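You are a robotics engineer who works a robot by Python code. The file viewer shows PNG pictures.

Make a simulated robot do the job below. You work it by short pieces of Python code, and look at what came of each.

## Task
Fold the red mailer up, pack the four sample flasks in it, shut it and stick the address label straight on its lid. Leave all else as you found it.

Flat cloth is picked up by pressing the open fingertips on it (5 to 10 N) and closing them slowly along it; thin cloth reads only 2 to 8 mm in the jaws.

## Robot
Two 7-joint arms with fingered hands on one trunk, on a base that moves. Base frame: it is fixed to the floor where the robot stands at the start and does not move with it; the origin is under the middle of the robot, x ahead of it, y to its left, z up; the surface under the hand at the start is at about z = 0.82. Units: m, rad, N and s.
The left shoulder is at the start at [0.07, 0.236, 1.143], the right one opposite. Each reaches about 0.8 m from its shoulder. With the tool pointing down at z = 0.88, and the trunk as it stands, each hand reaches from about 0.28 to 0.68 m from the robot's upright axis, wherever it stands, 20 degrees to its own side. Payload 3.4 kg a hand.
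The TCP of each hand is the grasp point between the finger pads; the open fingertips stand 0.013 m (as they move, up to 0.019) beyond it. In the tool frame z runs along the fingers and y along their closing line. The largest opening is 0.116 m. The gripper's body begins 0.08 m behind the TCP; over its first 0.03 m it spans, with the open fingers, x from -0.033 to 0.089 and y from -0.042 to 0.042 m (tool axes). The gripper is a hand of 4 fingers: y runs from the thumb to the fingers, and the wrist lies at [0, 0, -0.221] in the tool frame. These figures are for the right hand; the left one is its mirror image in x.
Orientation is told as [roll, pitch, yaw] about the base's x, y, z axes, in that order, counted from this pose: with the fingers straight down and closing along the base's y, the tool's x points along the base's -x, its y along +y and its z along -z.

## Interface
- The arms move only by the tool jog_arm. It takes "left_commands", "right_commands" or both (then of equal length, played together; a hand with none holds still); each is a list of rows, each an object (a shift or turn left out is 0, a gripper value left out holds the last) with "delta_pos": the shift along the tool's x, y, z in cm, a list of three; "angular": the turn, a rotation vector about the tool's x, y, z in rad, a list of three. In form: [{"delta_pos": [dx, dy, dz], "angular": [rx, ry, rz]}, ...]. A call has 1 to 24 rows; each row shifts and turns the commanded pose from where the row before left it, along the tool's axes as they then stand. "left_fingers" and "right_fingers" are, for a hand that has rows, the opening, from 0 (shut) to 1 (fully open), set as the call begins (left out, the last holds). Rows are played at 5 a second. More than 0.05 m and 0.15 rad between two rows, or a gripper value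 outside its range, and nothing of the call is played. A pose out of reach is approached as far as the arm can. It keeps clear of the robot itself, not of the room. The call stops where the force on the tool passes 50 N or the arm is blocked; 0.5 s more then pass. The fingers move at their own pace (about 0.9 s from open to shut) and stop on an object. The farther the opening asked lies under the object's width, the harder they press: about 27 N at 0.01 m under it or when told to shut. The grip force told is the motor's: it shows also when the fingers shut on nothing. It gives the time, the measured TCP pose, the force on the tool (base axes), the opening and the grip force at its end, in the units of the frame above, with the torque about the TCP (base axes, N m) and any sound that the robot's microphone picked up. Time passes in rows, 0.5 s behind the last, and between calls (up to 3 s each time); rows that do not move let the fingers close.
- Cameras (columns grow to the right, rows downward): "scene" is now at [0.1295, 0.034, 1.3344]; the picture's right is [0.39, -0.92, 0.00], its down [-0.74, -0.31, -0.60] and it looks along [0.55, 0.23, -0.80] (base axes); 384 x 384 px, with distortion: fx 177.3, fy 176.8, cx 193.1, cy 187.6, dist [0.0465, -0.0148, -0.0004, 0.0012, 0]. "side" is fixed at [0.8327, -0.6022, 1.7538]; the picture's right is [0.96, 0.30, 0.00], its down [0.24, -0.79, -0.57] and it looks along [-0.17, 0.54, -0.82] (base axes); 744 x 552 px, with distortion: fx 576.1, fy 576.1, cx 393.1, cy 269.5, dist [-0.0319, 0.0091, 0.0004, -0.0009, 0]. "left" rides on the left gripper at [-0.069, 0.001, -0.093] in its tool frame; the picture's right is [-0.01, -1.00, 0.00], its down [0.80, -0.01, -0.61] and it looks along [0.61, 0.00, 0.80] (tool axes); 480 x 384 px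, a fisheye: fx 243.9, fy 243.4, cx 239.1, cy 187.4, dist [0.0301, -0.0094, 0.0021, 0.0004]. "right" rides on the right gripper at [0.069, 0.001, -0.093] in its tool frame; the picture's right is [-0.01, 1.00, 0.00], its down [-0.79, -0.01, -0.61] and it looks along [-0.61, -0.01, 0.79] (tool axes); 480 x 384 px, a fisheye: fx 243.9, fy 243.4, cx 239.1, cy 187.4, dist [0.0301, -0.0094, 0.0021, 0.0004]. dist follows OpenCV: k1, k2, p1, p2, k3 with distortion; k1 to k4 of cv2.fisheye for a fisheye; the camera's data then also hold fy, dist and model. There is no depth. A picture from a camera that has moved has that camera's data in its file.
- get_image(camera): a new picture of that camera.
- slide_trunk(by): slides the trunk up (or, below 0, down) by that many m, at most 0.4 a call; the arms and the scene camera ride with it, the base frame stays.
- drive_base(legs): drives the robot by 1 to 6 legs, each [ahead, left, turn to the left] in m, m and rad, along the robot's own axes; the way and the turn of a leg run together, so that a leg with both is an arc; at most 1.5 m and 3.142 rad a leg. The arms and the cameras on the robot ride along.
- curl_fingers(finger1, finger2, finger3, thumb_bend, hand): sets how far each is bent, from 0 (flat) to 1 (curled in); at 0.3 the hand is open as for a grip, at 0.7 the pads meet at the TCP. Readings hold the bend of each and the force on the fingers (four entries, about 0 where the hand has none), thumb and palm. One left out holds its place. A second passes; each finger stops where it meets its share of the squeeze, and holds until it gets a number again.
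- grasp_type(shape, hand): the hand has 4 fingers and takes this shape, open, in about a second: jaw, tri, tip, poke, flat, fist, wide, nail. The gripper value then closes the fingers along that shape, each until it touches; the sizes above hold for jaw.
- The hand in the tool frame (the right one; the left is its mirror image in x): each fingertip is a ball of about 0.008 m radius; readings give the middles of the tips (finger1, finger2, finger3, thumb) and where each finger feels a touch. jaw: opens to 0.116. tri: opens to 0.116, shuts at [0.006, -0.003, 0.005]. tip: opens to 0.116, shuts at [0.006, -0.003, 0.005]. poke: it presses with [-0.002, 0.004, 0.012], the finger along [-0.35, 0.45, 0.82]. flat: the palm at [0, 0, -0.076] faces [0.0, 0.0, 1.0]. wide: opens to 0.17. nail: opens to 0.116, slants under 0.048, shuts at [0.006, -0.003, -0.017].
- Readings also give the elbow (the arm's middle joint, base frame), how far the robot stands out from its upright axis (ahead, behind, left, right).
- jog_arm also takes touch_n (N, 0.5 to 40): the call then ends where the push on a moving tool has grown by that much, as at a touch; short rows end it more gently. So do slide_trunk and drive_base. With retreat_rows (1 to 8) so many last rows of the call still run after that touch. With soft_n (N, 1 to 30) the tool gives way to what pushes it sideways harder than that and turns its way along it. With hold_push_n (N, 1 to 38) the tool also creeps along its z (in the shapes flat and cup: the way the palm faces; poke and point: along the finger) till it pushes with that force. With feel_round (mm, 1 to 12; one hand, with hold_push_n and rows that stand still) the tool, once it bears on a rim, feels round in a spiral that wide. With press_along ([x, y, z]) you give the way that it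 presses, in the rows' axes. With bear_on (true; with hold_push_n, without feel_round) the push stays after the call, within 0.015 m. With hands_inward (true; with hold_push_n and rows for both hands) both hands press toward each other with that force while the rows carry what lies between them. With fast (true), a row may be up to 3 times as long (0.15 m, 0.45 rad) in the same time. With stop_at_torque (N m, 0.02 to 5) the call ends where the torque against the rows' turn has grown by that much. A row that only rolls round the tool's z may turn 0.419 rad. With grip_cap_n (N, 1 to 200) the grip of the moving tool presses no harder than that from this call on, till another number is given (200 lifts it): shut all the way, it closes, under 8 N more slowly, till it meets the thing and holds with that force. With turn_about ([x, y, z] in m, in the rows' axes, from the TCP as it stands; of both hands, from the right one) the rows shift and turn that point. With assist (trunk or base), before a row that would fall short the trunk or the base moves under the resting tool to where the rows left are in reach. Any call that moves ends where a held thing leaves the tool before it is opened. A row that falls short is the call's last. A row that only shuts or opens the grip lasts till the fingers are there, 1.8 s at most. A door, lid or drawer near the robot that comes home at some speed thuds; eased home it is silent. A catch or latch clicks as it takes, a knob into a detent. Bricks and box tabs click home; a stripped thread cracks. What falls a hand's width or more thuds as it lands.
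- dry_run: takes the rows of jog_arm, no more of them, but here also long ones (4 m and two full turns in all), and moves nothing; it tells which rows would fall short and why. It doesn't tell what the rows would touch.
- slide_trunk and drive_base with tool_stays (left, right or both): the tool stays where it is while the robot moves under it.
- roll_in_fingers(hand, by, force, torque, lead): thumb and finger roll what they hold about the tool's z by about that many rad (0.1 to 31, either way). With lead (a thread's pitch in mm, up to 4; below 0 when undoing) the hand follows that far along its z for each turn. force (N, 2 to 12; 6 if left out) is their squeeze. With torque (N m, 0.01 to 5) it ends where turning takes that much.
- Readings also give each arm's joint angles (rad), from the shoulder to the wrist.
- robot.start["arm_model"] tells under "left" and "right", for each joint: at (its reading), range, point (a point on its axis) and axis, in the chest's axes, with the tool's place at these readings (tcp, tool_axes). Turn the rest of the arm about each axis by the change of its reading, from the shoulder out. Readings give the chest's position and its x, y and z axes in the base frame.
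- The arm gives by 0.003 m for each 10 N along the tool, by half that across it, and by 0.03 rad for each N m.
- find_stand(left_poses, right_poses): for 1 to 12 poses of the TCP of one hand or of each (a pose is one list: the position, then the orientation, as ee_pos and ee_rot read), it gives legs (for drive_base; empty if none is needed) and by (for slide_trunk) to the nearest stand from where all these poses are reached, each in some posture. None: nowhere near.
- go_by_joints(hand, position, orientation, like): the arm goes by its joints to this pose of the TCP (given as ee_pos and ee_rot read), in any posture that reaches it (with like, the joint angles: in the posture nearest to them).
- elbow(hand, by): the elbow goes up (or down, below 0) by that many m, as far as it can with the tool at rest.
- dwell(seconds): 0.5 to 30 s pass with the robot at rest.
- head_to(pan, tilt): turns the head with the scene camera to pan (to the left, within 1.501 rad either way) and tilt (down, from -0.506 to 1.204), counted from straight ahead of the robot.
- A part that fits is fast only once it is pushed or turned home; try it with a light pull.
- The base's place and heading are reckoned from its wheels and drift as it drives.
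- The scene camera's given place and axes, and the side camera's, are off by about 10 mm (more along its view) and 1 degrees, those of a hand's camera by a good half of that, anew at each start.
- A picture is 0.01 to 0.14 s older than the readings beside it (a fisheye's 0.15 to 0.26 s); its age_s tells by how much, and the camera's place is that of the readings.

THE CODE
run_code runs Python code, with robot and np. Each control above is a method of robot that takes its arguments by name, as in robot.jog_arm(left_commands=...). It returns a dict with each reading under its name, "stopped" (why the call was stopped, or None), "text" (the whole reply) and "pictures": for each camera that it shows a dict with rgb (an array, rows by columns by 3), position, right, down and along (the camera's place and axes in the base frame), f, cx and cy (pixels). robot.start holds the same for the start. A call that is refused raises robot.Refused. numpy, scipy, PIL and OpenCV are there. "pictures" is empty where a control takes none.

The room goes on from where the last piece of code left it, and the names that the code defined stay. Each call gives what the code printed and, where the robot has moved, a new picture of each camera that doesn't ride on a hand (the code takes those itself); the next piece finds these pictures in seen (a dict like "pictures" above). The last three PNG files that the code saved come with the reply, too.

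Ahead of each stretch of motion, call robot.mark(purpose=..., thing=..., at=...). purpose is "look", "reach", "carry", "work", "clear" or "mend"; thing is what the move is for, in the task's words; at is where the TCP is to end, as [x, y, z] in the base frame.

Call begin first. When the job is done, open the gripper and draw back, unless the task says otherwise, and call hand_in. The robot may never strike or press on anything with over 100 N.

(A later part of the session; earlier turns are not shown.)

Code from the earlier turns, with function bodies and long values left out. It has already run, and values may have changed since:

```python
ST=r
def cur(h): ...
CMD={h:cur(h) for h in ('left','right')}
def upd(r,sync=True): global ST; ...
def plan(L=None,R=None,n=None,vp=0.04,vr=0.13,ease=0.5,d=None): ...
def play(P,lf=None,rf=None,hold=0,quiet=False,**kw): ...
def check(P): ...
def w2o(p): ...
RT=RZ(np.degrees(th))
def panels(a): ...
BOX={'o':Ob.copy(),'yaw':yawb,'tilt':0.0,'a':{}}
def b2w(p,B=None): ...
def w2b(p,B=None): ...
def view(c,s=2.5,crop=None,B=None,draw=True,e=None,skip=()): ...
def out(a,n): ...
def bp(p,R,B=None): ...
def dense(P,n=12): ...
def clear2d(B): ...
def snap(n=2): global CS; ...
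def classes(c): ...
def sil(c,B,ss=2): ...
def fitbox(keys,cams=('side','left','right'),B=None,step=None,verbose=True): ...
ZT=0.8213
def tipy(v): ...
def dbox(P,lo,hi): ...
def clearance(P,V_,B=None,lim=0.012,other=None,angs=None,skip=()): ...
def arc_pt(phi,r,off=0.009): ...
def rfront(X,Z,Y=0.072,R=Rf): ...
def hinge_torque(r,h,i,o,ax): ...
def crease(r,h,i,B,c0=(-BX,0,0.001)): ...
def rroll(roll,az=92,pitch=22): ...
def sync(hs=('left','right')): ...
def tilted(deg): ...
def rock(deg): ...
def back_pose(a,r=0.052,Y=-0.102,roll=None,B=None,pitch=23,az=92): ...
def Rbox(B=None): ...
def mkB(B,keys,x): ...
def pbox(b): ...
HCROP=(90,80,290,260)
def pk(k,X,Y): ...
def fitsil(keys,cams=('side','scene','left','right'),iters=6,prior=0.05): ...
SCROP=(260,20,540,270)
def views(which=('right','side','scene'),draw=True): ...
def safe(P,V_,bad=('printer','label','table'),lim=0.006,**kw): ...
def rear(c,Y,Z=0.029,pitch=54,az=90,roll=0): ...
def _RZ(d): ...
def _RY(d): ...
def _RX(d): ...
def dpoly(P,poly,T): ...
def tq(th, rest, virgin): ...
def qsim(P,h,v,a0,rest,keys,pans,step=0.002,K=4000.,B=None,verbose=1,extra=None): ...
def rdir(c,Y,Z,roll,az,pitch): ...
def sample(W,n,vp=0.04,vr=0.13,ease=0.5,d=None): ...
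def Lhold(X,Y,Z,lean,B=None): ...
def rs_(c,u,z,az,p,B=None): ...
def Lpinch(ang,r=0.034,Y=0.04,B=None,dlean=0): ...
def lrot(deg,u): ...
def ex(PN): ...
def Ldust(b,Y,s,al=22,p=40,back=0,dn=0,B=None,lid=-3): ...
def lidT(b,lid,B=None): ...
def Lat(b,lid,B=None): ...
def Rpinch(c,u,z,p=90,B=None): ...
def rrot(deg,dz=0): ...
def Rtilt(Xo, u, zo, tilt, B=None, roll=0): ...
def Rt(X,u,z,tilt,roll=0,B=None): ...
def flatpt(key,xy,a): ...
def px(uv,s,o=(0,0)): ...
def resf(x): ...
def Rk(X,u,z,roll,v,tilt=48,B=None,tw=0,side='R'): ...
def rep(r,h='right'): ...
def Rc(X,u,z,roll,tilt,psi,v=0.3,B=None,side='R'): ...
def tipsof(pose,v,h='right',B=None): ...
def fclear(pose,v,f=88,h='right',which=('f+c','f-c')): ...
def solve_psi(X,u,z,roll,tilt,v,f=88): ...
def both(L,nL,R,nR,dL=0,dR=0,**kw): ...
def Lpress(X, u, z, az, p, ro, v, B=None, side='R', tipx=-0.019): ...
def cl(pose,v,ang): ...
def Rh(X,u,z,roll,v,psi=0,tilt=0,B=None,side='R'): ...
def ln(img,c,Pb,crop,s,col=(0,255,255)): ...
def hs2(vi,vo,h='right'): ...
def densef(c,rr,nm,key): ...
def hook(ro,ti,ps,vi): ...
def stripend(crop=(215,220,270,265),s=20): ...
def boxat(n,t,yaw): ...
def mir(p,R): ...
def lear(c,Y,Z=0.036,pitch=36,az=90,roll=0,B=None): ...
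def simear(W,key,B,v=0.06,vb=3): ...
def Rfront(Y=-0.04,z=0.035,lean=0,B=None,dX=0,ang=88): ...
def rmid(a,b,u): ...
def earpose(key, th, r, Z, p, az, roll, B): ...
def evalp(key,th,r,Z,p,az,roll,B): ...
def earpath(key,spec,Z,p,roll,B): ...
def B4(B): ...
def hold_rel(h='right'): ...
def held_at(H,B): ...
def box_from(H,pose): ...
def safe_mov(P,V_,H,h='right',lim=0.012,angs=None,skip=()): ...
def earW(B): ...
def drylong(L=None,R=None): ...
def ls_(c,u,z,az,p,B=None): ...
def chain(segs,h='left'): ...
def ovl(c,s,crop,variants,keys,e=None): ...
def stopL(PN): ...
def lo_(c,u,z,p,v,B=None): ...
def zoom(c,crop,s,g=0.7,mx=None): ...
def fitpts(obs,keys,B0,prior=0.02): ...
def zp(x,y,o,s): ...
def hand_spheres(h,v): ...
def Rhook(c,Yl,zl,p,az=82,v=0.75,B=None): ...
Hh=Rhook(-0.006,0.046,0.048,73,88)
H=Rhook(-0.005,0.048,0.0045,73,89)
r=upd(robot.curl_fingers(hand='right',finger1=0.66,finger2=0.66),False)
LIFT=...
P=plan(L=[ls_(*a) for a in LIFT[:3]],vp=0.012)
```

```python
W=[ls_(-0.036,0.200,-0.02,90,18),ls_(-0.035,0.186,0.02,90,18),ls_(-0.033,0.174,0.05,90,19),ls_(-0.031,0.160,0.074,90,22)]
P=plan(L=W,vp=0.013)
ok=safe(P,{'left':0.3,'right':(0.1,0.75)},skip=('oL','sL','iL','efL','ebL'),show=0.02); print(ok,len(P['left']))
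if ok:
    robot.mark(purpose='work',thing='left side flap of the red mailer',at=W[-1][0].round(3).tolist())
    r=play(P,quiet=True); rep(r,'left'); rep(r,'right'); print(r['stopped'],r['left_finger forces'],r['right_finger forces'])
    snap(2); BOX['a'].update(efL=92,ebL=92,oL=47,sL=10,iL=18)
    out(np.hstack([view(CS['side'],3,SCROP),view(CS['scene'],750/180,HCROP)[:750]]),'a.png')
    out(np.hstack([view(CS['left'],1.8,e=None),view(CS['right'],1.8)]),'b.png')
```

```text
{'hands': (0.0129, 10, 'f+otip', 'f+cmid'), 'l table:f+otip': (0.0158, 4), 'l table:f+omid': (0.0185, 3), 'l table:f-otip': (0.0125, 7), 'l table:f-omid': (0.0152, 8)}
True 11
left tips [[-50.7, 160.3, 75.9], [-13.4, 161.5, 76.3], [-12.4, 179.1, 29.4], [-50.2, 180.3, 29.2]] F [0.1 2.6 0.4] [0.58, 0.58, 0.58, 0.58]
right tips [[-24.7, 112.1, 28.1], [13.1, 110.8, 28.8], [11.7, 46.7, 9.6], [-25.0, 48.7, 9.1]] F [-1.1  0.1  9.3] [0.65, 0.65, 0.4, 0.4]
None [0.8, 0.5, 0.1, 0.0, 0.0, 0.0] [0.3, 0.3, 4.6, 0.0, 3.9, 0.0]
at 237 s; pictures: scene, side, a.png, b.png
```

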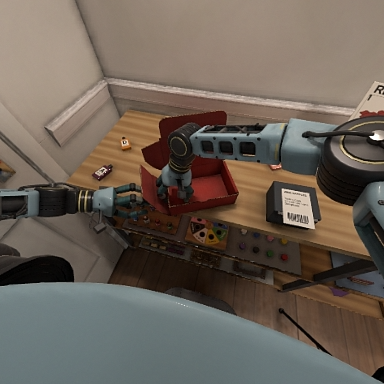

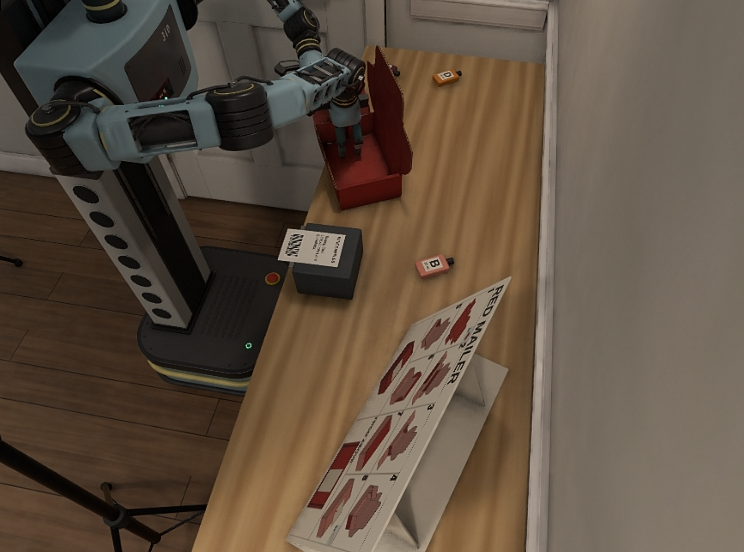

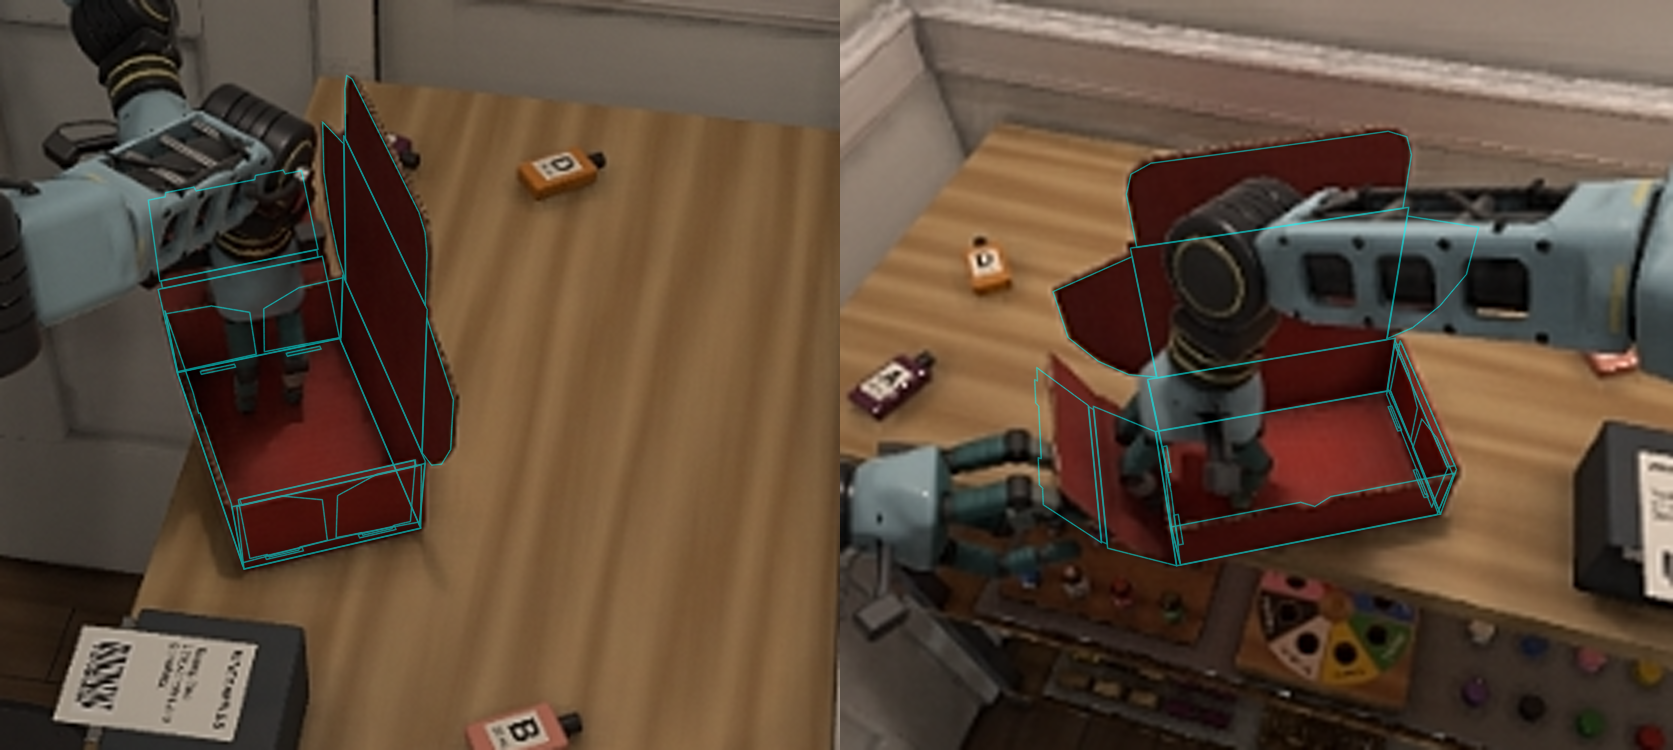

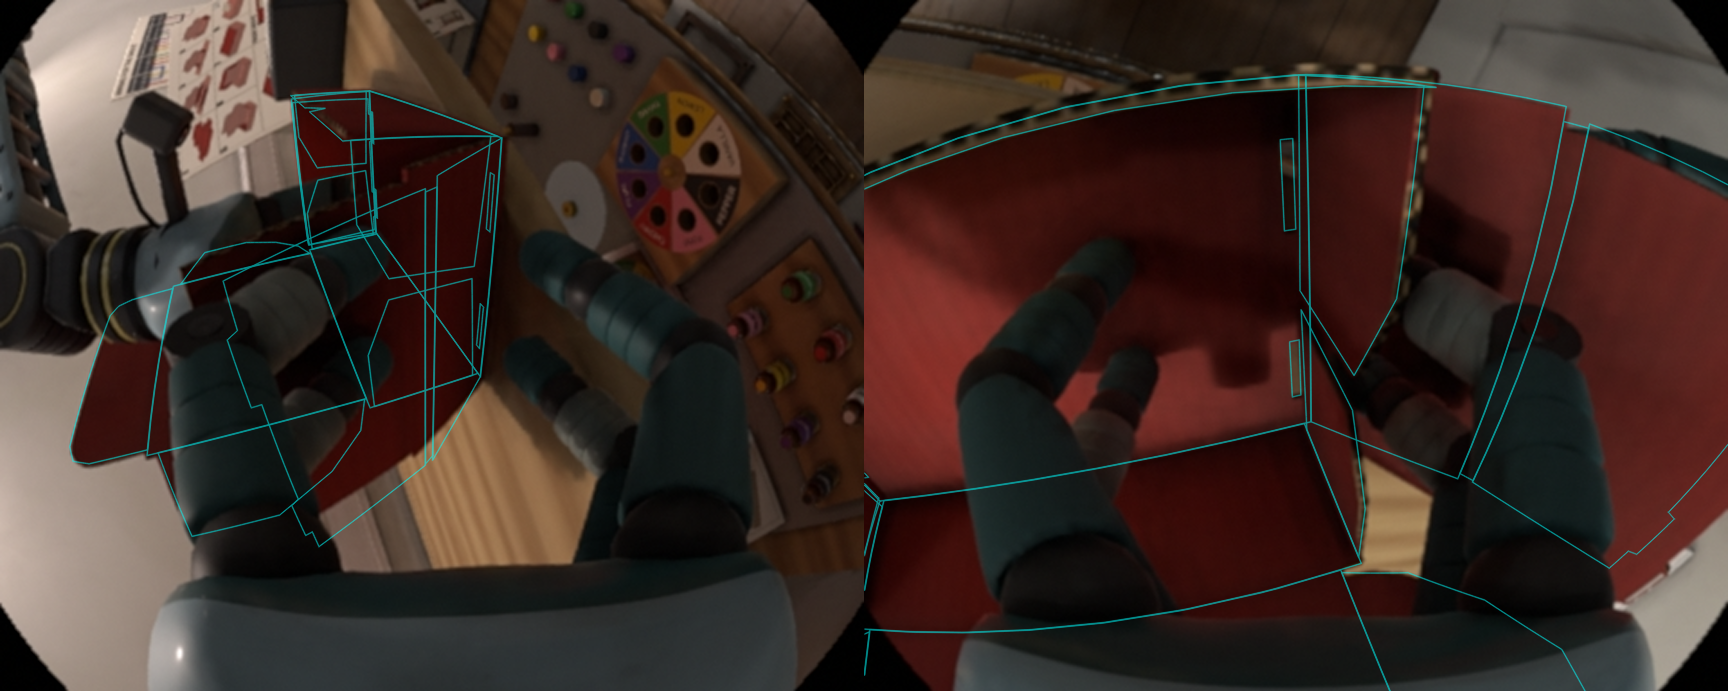

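```python
WR=[Rhook(-0.005,0.048-0.008*np.radians(73-p),0.0047,p,89) for p in (61,49,37,25)]
WL=[ls_(-0.03,0.141,0.095,90,28),ls_(-0.029,0.120,0.107,90,36),ls_(-0.028,0.102,0.109,90,45)]
P=both(WL,8,WR,9,dL=4)
log,rest=qsim([CMD['left']]+P['left'],'left',0.3,dict(BOX['a'],oL=47,sL=16,jL=14),{'sL':2.,'jL':2.},['oL','sL','jL'],['oL','sL','iL'],verbose=2,extra=stopL)
angs=[dict({k:l[k] for k in('oL','sL')},iL=l['iL']+8) for l in log[1:]]
check(P)
safe({'right':P['right']},{'left':0.3,'right':(0.12,0.75)},angs=angs,skip=('base','efL','ebL'),show=0.012)
safe(P,{'left':0.3,'right':(0.12,0.75)},angs=angs,skip=('base','efL','ebL','oL','sL','iL'),show=0.012)
```

```text
0 {'oL': 51, 'sL': 18, 'jL': 14} {'iL:f+ctip': 0.7, 'iL:f+otip': 0.7}
2 {'oL': 49, 'sL': 22, 'jL': 18} {'iL:f+ctip': 0.8, 'iL:f+otip': 0.8}
4 {'oL': 49, 'sL': 23, 'jL': 18} {'iL:f+ctip': 0.8, 'iL:f+otip': 0.8}
6 {'oL': 37, 'sL': 45, 'jL': 36} {'sL:f-ctip': 0.5, 'sL:f-otip': 0.5, 'iL:f+ctip': 0.7, 'iL:f-ctip': 0.5, 'iL:f+otip': 0.7, 'iL:f-otip': 0.5}
8 {'oL': 51, 'sL': 39, 'jL': 33} {'sL:f-ctip': 0.3, 'sL:f-otip': 0.3, 'iL:f+ctip': 0.6, 'iL:f-ctip': 0.3, 'iL:f+otip': 0.6, 'iL:f-otip': 0.3}
10 {'oL': 59, 'sL': 38, 'jL': 33} {'iL:f+ctip': 0.5, 'iL:f-ctip': 0.6, 'iL:f+otip': 0.5, 'iL:f-otip': 0.6}
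12 {'oL': 64, 'sL': 39, 'jL': 33} {'iL:f+ctip': 0.5, 'iL:f-ctip': 0.6, 'iL:f+otip': 0.5, 'iL:f-otip': 0.6}
rest {'sL': 2, 'jL': 2, 'oL': 6}
12 rows: every row is in reach
{'r table:f-cmid': (-0.0008, 8), 'r table:f-ctip': (-0.0029, 0), 'r table:f-omid': (-0.0008, 8), 'r table:f-otip': (-0.0029, 0), 'r oL:f+cmid': (0.0086, 0), 'r oL:f+ctip': (0.0059, 0), 'r oL:f+omid': (0.0091, 0), 'r oL:f+otip': (0.0064, 0), 'r iL:f+cmid': (0.0101, 0), 'r iL:f+omid': (0.0107, 0), 'hands': (0.0161, 0, 'f+otip', 'f+cmid'), 'r f:cam': (0.0111, 11)}
{'r table:f-cmid': (-0.0008, 8), 'r table:f-ctip': (-0.0029, 0), 'r table:f-omid': (-0.0008, 8), 'r table:f-otip': (-0.0029, 0), 'hands': (0.0161, 0, 'f+otip', 'f+cmid'), 'r f:cam': (0.0111, 11)}
at 237 s; pictures: scene, side
```

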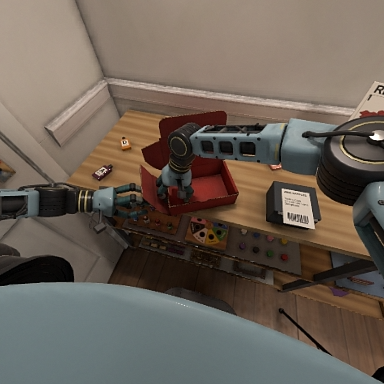

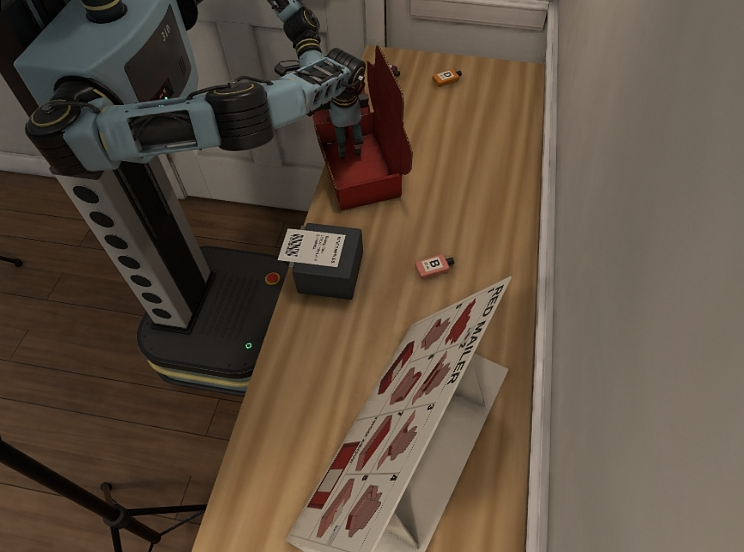

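```python
WL=[ls_(-0.03,0.149,0.077,90,22),ls_(-0.03,0.134,0.082,90,24),ls_(-0.029,0.119,0.087,90,28),ls_(-0.028,0.109,0.099,90,37),ls_(-0.028,0.099,0.106,90,45)]
P=both(WL,9,WR,9,dL=4)
for rs in({'sL':2.,'jL':2.},{'sL':4.},{}):
    log,rest=qsim([CMD['left']]+P['left'],'left',0.3,dict(BOX['a'],oL=47,sL=16,jL=14),rs,['oL','sL','jL'],['oL','sL','iL'],verbose=3,extra=stopL)
    angs=[dict({k:l[k] for k in('oL','sL')},iL=l['iL']+8) for l in log[1:]]
    safe({'right':P['right']},{'left':0.3,'right':(0.12,0.75)},angs=angs,skip=('base','efL','ebL'),show=0.009)
safe(P,{'left':0.3,'right':(0.12,0.75)},angs=angs,skip=('base','efL','ebL','oL','sL','iL'),show=0.012)
```

```text
0 {'oL': 51, 'sL': 18, 'jL': 14} {'iL:f+ctip': 0.7, 'iL:f+otip': 0.7}
3 {'oL': 49, 'sL': 22, 'jL': 18} {'iL:f+ctip': 0.8, 'iL:f+otip': 0.8}
6 {'oL': 70, 'sL': 17, 'jL': 13} {'iL:f+ctip': 0.8, 'iL:f+otip': 0.8}
9 {'oL': 78, 'sL': 25, 'jL': 20} {'iL:f+ctip': 0.7, 'iL:f+otip': 0.7}
12 {'oL': 72, 'sL': 33, 'jL': 30} {'iL:f+ctip': 0.6, 'iL:f+otip': 0.6}
13 {'oL': 71, 'sL': 34, 'jL': 31} {'iL:f+ctip': 0.6, 'iL:f+otip': 0.6}
rest {'sL': 2, 'jL': 2, 'oL': 23}
{'r table:f-cmid': (-0.0008, 8), 'r table:f-ctip': (-0.0029, 0), 'r table:f-omid': (-0.0008, 8), 'r table:f-otip': (-0.0029, 0), 'r oL:f+cmid': (0.0086, 0), 'r oL:f+ctip': (0.0059, 0), 'r oL:f+otip': (0.0064, 0), 'hands': (0.0161, 0, 'f+otip', 'f+cmid')}
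0 {'oL': 54, 'sL': 17, 'jL': 3} {'iL:f+ctip': 0.7, 'iL:f+otip': 0.7}
3 {'oL': 53, 'sL': 22, 'jL': 3} {'iL:f+ctip': 0.7, 'iL:f+otip': 0.7}
6 {'oL': 71, 'sL': 19, 'jL': 2} {'iL:f+ctip': 0.7, 'iL:f+otip': 0.7}
9 {'oL': 83, 'sL': 24, 'jL': 4} {'iL:f+ctip': 0.7, 'iL:f+otip': 0.7}
12 {'oL': 84, 'sL': 30, 'jL': 6} {'iL:f+ctip': 0.6, 'iL:f+otip': 0.6}
13 {'oL': 85, 'sL': 31, 'jL': 6} {'iL:f+ctip': 0.6, 'iL:f+otip': 0.6}
rest {'sL': 4, 'oL': 27}
{'r table:f-cmid': (-0.0008, 8), 'r table:f-ctip': (-0.0029, 0), 'r table:f-omid': (-0.0008, 8), 'r table:f-otip': (-0.0029, 0), 'r oL:f+cmid': (0.0068, 0), 'r oL:f+ctip': (0.0046, 0), 'r oL:f+omid': (0.0073, 0), 'r oL:f+otip': (0.0051, 0), 'hands': (0.0161, 0, 'f+otip', 'f+cmid')}
0 {'oL': 58, 'sL': 4, 'jL': 3} {'iL:f+ctip': 0.7, 'iL:f+otip': 0.7}
3 {'oL': 58, 'sL': 4, 'jL': 3} {'iL:f+ctip': 0.7, 'iL:f+otip': 0.7}
6 {'oL': 74, 'sL': 4, 'jL': 3} {'iL:f+ctip': 0.7, 'iL:f+otip': 0.7}
9 {'oL': 90, 'sL': 5, 'jL': 4} {'iL:f+ctip': 0.6, 'iL:f+otip': 0.6}
12 {'oL': 91, 'sL': 11, 'jL': 9} {'iL:f+ctip': 1.1, 'iL:f+otip': 1.1}
13 {'oL': 91, 'sL': 12, 'jL': 10} {'iL:f+ctip': 1.2, 'iL:f+otip': 1.2}
rest {'oL': 33}
{'r table:f-cmid': (-0.0008, 8), 'r table:f-ctip': (-0.0029, 0), 'r table:f-omid': (-0.0008, 8), 'r table:f-otip': (-0.0029, 0), 'r oL:f+cmid': (0.0039, 0), 'r oL:f+ctip': (0.0025, 0), 'r oL:f+omid': (0.0045, 0), 'r oL:f+otip': (0.003, 0), 'r sL:f+cmid': (0.0084, 0), 'r iL:f+cmid': (0.0083, 0), 'r iL:f+omid': (0.0089, 0), 'hands': (0.0161, 0, 'f+otip', 'f+cmid')}
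{'r table:f-cmid': (-0.0008, 8), 'r table:f-ctip': (-0.0029, 0), 'r table:f-omid': (-0.0008, 8), 'r table:f-otip': (-0.0029, 0), 'hands': (0.0161, 0, 'f+otip', 'f+cmid'), 'r f:cam': (0.0111, 12)}
at 237 s; pictures: none, as the robot has not moved
```

```python
robot.mark(purpose='work',thing='left side wall of the red mailer',at=WL[-1][0].round(3).tolist())
r=play(P,quiet=True); rep(r,'left'); rep(r,'right'); print(r['stopped'],r['left_finger forces'],r['right_finger forces'])
snap(2); BOX['a'].update(efL=90,ebL=90,oL=85,sL=25,iL=40)
out(np.hstack([view(CS['side'],3,SCROP),view(CS['scene'],750/180,HCROP)[:750]]),'a.png')
out(np.hstack([view(CS['left'],1.8,e=None),view(CS['right'],1.8)]),'b.png')
out(np.hstack([zoom(CS['scene'],(135,150,205,220),10,mx=200),zoom(CS['right'],(200,40,400,240),3.5,mx=130)]),'c.png')
```

```text
left tips [[-49.0, 101.1, 107.4], [-10.5, 100.2, 106.5], [-10.4, 135.2, 71.9], [-48.2, 136.6, 72.3]] F [-0.7  1.7  0.8] [0.58, 0.59, 0.58, 0.58]
right tips [[-24.8, 67.8, 67.6], [13.1, 67.7, 67.5], [12.6, 39.0, 10.0], [-24.7, 39.9, 9.5]] F [ 1.2 -1.5  2.9] [0.66, 0.66, 0.41, 0.4]
None [0.1, 2.1, 0.0, 0.0, 0.0, 0.1] [0.0, 0.1, 1.1, 0.1, 1.9, 0.0]
at 240 s; pictures: scene, side, a.png, b.png, c.png
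```

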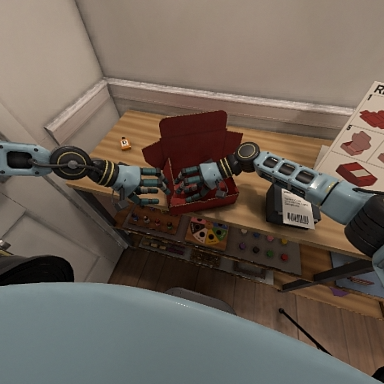

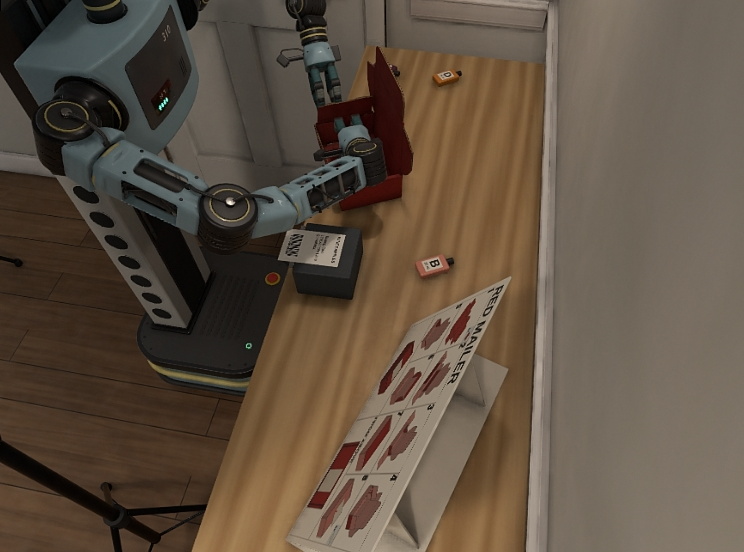

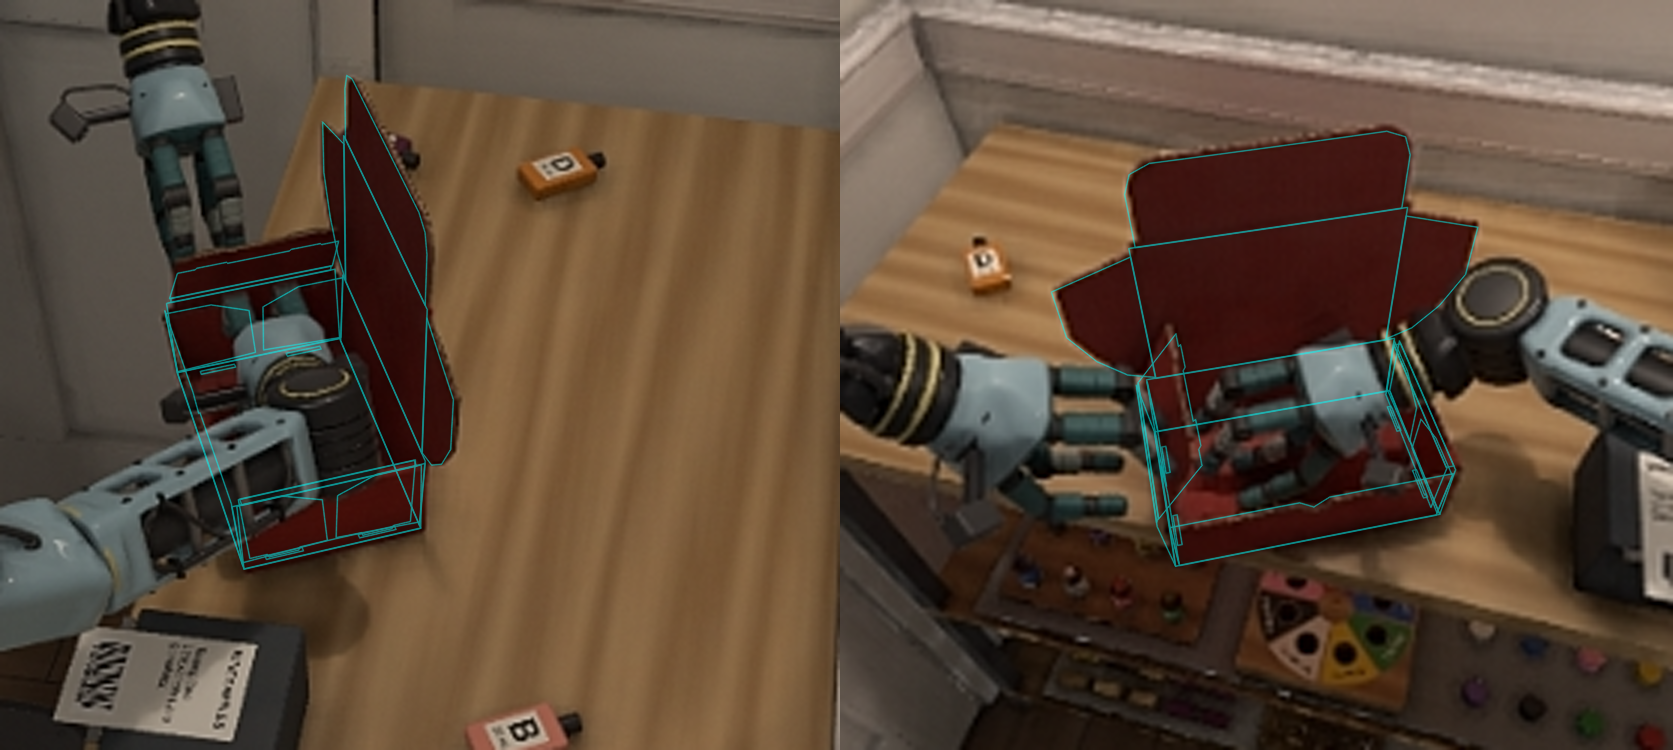

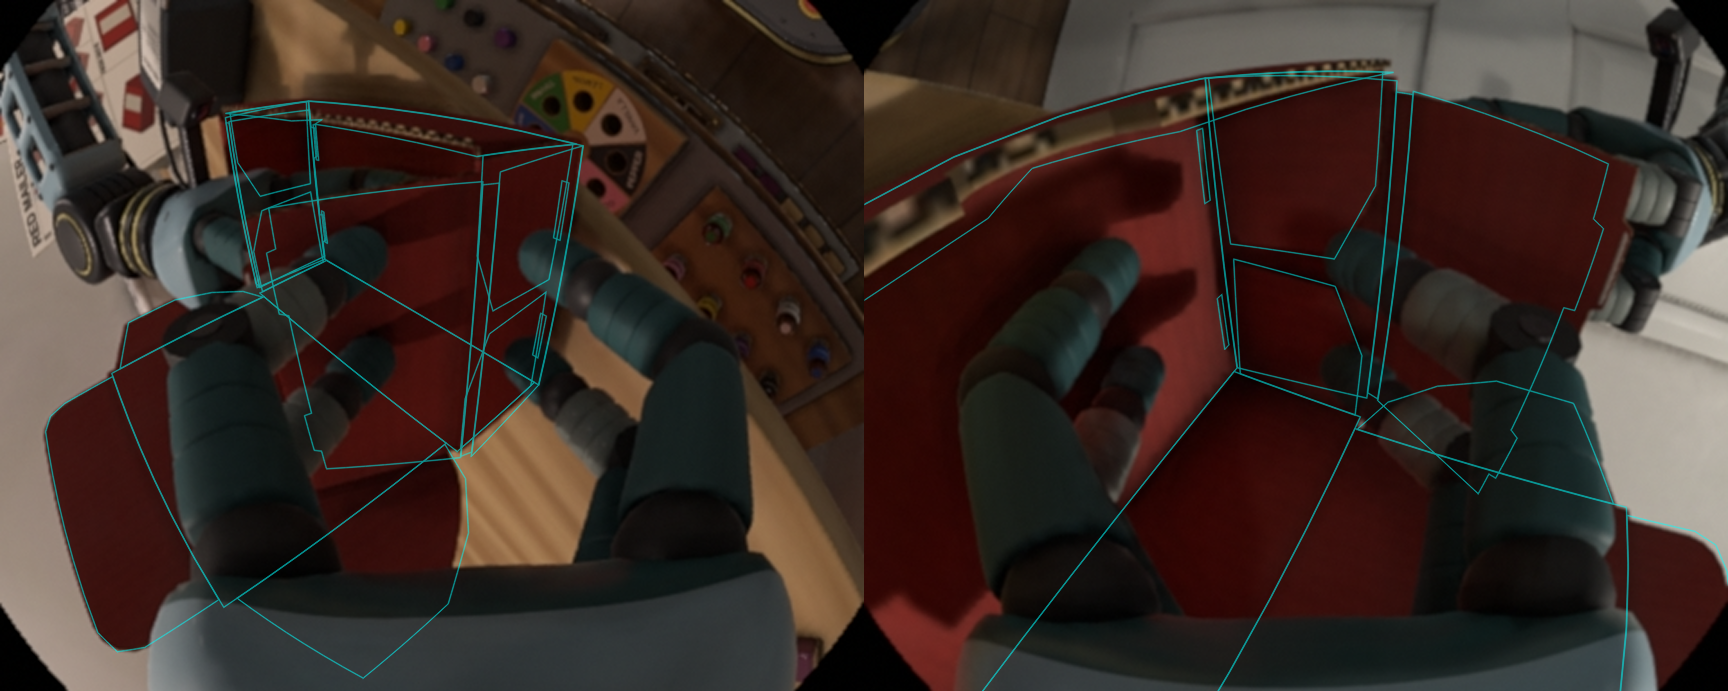

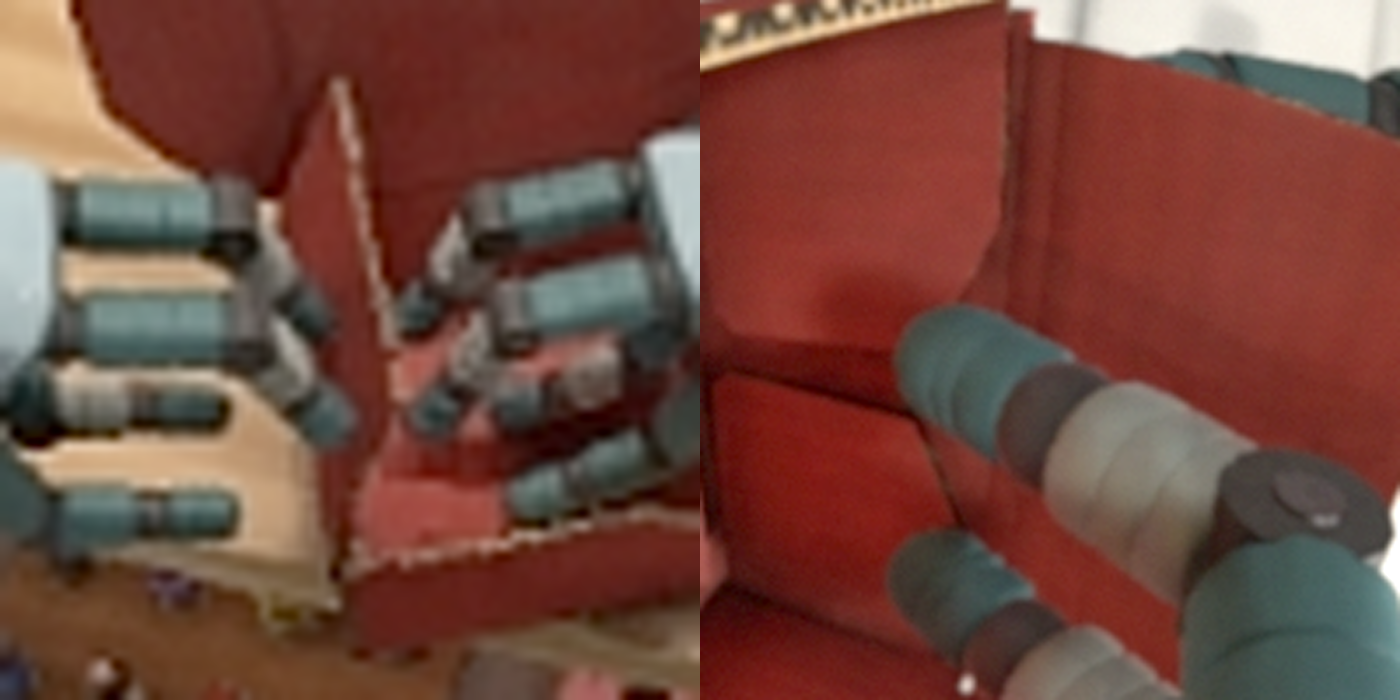

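```python
def forearm_gap(h,pose=None,el=None):
    p,R=pose or cur(h); w=p-0.221*R[:,2]; e=np.array(el if el is not None else ST[h+'_elbow']); Q=np.linspace(w,e,20)@RT
    return (dbox(Q,np.array([0.423,-0.14,ZT]),np.array([0.567,-0.018,ZT+0.076])).min()-0.058).round(4),(w@RT).round(3),(e@RT).round(3)
print(forearm_gap('right'),ST['right_joint angles'])
fitsil(['x','y','yaw','b','lid'])
Rr=Rhook(-0.005,0.0407,0.0018,21,89,B=BOX)
print(w2b(CMD['right'][0]),w2b(Rr[0]))
print(forearm_gap('right',Rr))
```

```text
(np.float64(0.0419), array([0.562, 0.077, 0.973]), array([ 0.372, -0.155,  1.041])) [1.189, 0.26, -1.546, 1.216, 2.417, -1.012, -1.534]
box n,t [0.506  0.2045] dz 0.0005 yaw rel 27.1 tilt 0.0 roll 0.0 {'f': 87.3, 'efL': 90.0, 'efR': 90.0, 'b': 86.4, 'lid': 2.0, 'ebR': 90.0, 'tuck': 0.0, 'oR': 90.0, 'sR': 90.0, 'iR': 180.0, 'dL': 0.0, 'oL': 85.0, 'ebL': 90.0, 'sL': 25.0, 'iL': 40.0}
{'side': 157, 'scene': 127, 'left': 138, 'right': 85} rms 1.38
[-0.00403646  0.06225408  0.05348794] [-0.00475937  0.05448595  0.05167123]
(np.float64(0.0248), array([0.568, 0.066, 0.953]), array([ 0.372, -0.155,  1.041]))
at 240 s; pictures: none, as the robot has not moved
```

```python
tipw=CMD['right'][0]+CMD['right'][1]@[0,-tipy(0.75),0.005]; tb=w2b(tipw); print(tb)
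Rr=Rhook(tb[0],tb[1]-0.0006,tb[2]-0.003,21,89)
WL=[ls_(-0.028,0.092,0.105,90,49),ls_(-0.028,0.081,0.102,90,54)]
P=both(WL,5,[Rr],3,dL=1)
r=play(P,hold=1,quiet=True); rep(r,'left'); rep(r,'right'); print(r['stopped'],r['left_finger forces'],r['right_finger forces']); print(forearm_gap('right'))
snap(2); BOX['a'].update(efL=90,ebL=90,oL=89,sL=30,iL=50)
out(np.hstack([view(CS['side'],3,SCROP),view(CS['scene'],750/180,HCROP)[:750]]),'a.png')
out(np.hstack([view(CS['left'],1.8,e=None),view(CS['right'],1.8)]),'b.png')
out(np.hstack([zoom(CS['scene'],(135,150,205,220),10,mx=200),zoom(CS['right'],(200,20,400,220),3.5,mx=130)]),'c.png')
```

```text
[-0.00432251  0.04502316  0.0047    ]
left tips [[-49.7, 81.7, 103.5], [-11.7, 81.3, 102.3], [-11.2, 121.9, 72.2], [-49.0, 123.0, 72.8]] F [0.8 2.3 1.5] [0.58, 0.58, 0.58, 0.58]
right tips [[-22.7, 68.2, 66.7], [15.2, 68.0, 66.4], [14.4, 45.8, 8.2], [-23.5, 45.8, 8.3]] F [-1.3 -2.3  6.4] [0.66, 0.66, 0.42, 0.41]
None [0.0, 2.1, 0.0, 0.0, 0.0, 0.0] [0.0, 0.0, 2.3, 0.1, 3.7, 0.1]
(np.float64(0.0264), array([0.566, 0.069, 0.957]), array([ 0.367, -0.152,  1.032]))
at 242 s; pictures: scene, side, a.png, b.png, c.png
```

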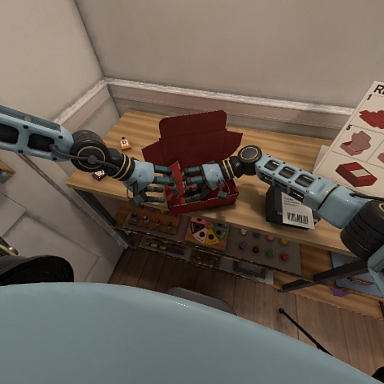

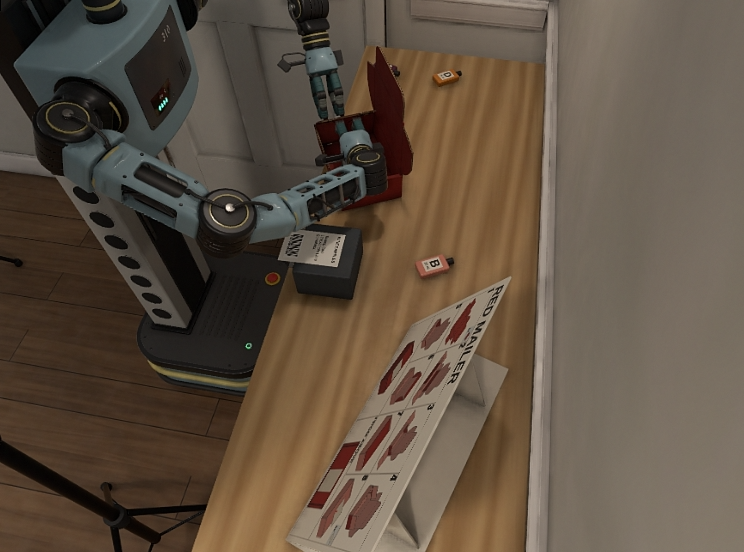

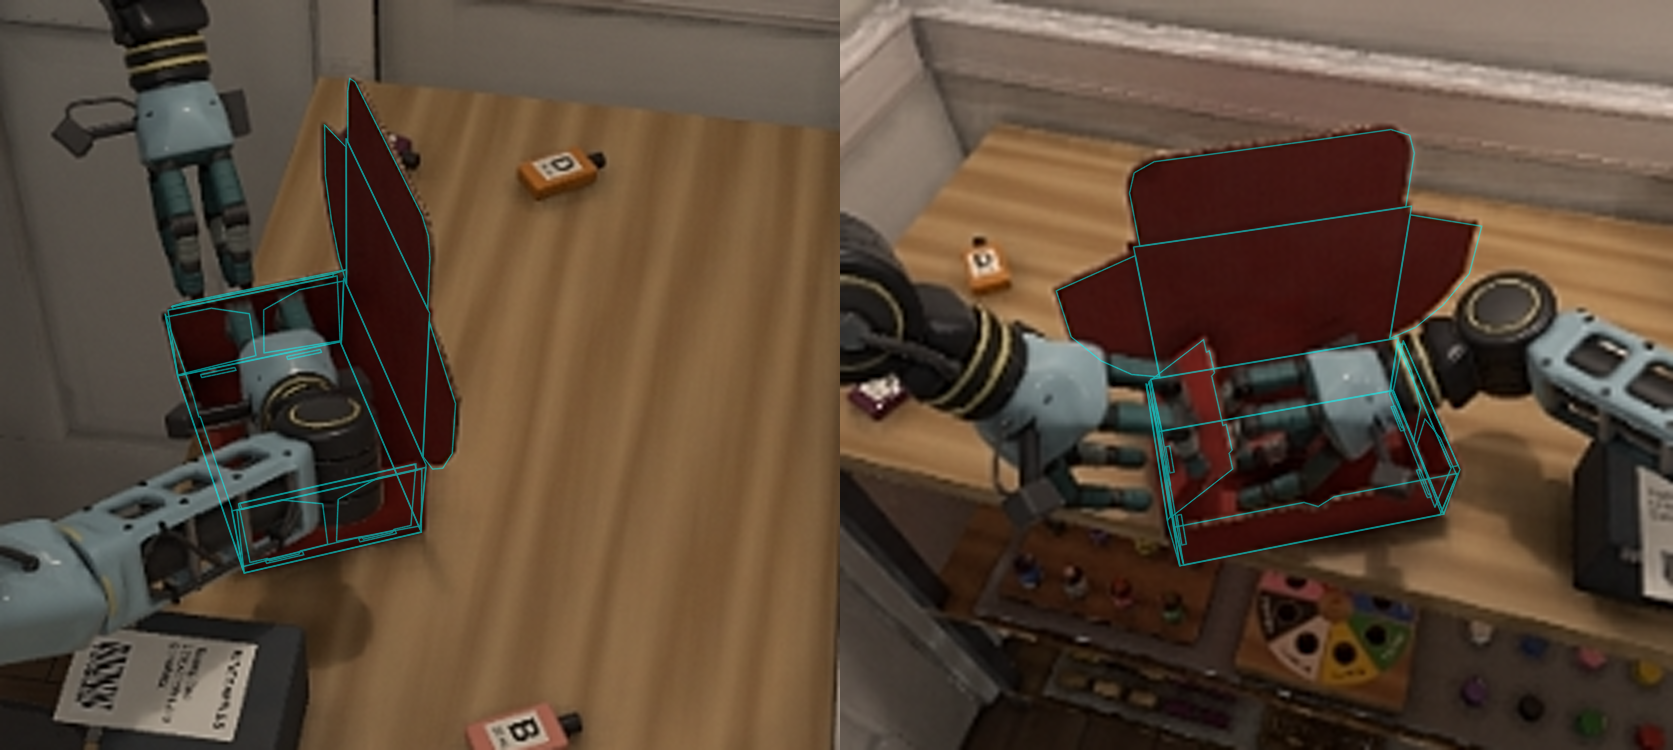

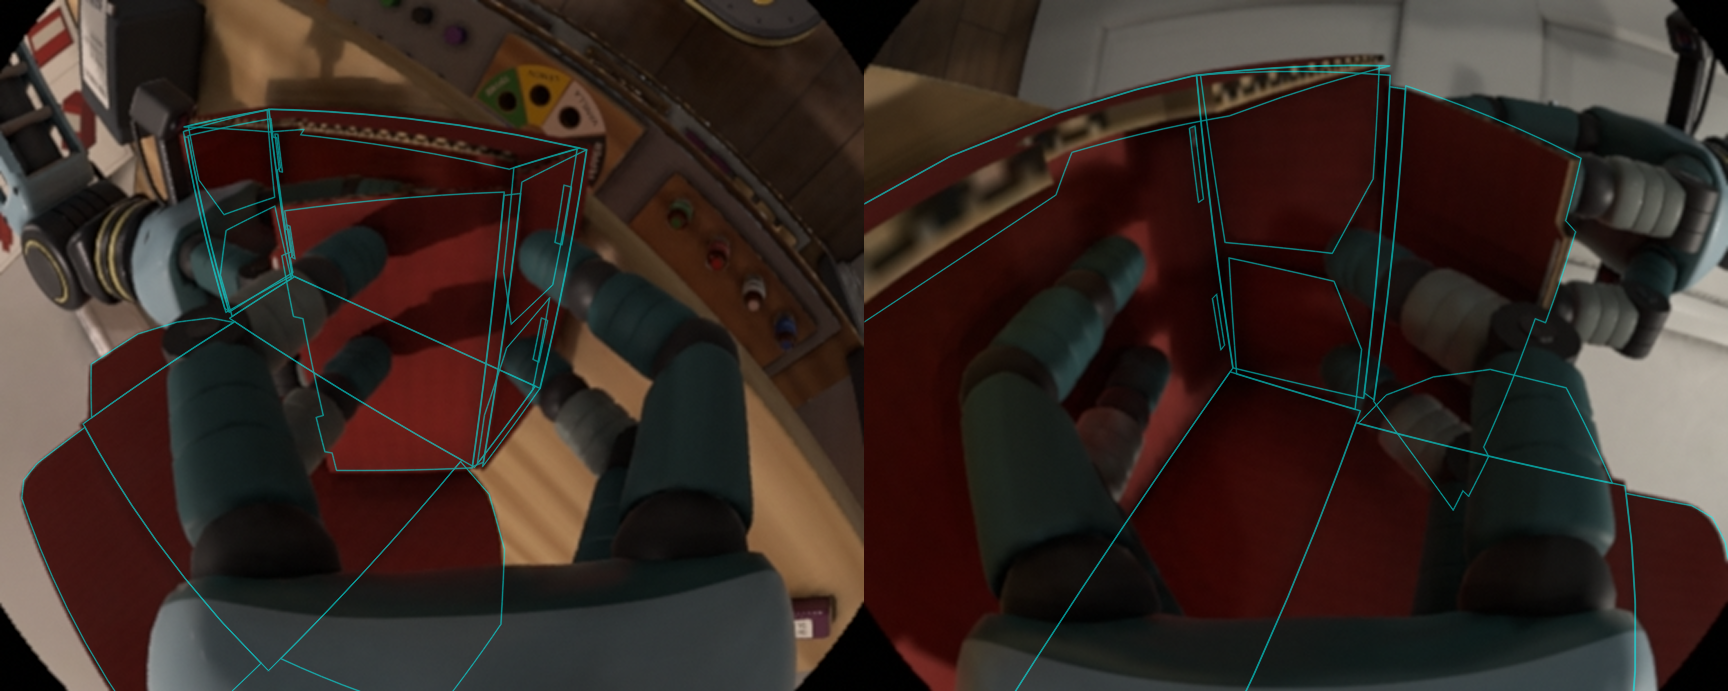

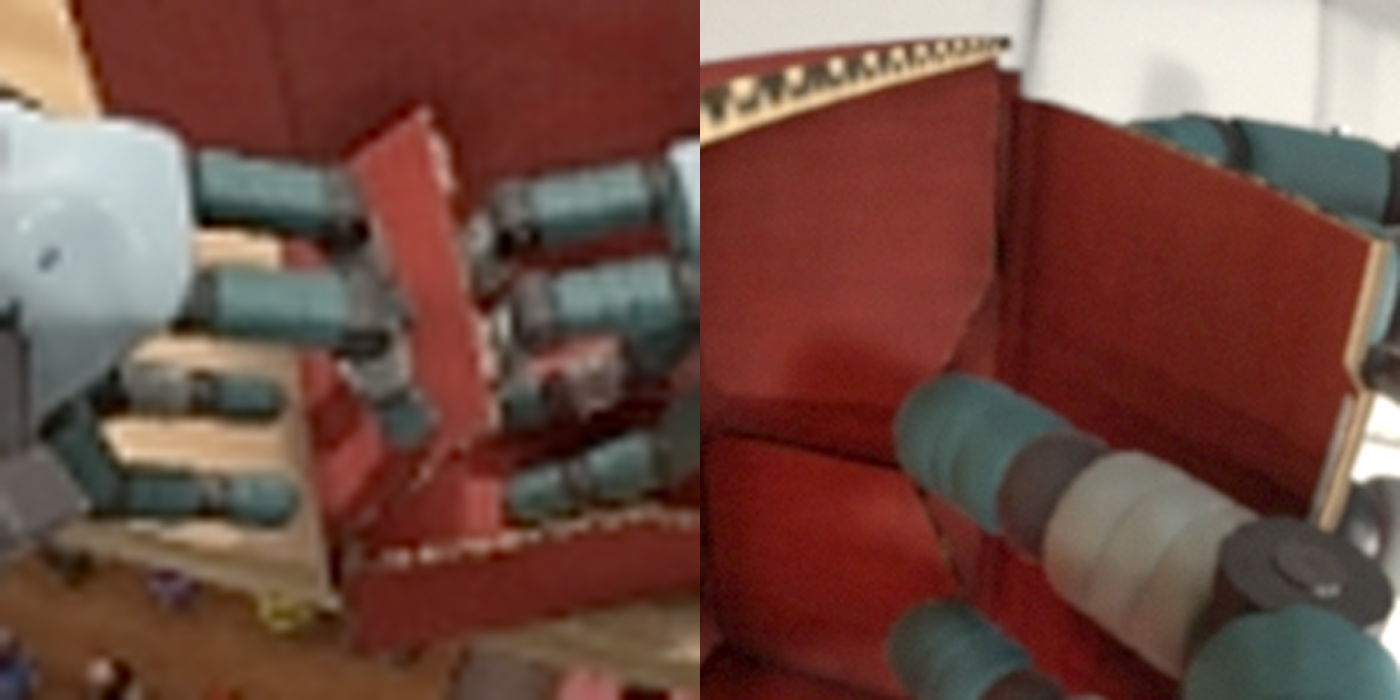

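```python
pr,Rr=CMD['right']
Rn=Rhook(-0.006,-0.012,0.04,27,88)
P=plan(R=[(pr+Rbox()@[0,-0.004,0.010],Rr),Rn],n=5)
safe(P,{'left':0.3,'right':(0.1,0.75)},skip=('base',),show=0.008)
robot.mark(purpose='clear',thing='floor of the red mailer',at=Rn[0].round(3).tolist())
r=play(P,quiet=True); rep(r,'left'); rep(r,'right'); print(r['stopped'],r['left_finger forces'],r['right_finger forces']); print(forearm_gap('right'))
snap(2); fitsil(['x','y','yaw','b','lid'])
out(np.hstack([view(CS['side'],3,SCROP),view(CS['scene'],750/180,HCROP)[:750]]),'a.png')
out(np.hstack([view(CS['left'],1.8,e=None),view(CS['right'],1.8)]),'b.png')
```

```text
{'r table:f-cmid': (0.005, 0), 'r table:f-ctip': (0.0036, 0), 'r table:f-omid': (0.005, 0), 'r table:f-otip': (0.0036, 0), 'r iL:f+cmid': (0.0003, 0), 'r iL:f+omid': (0.0019, 0), 'hands': (0.0145, 0, 'f+otip', 'f+cmid')}
left tips [[-49.2, 81.8, 103.1], [-10.7, 82.5, 101.1], [-10.7, 122.1, 71.9], [-48.5, 123.1, 72.6]] F [ 0.7  1.  -0.2] [0.58, 0.58, 0.58, 0.58]
right tips [[-23.5, 61.4, 76.9], [14.4, 61.2, 76.7], [13.2, 36.6, 16.8], [-23.0, 37.2, 16.1]] F [-0.9 -1.1  0.4] [0.66, 0.66, 0.4, 0.39]
stopped in row 3 (right hand): the held thing left the tool; the commanded pose is now the measured one [0.0, 1.1, 0.1, 0.1, 0.0, 0.0] [0.5, 0.1, 0.0, 0.1, 0.9, 0.0]
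(np.float64(0.033), array([0.568, 0.063, 0.969]), array([ 0.367, -0.163,  1.034]))
box n,t [0.5213 0.1675] dz 0.0005 yaw rel 27.4 tilt 0.0 roll 0.0 {'f': 87.3, 'efL': 90.0, 'efR': 90.0, 'b': 83.5, 'lid': 4.5, 'ebR': 90.0, 'tuck': 0.0, 'oR': 90.0, 'sR': 90.0, 'iR': 180.0, 'dL': 0.0, 'oL': 89.0, 'ebL': 90.0, 'sL': 30.0, 'iL': 50.0}
{'side': 104, 'scene': 24, 'left': 64, 'right': 37} rms 1.82
at 243 s; pictures: scene, side, a.png, b.png
```

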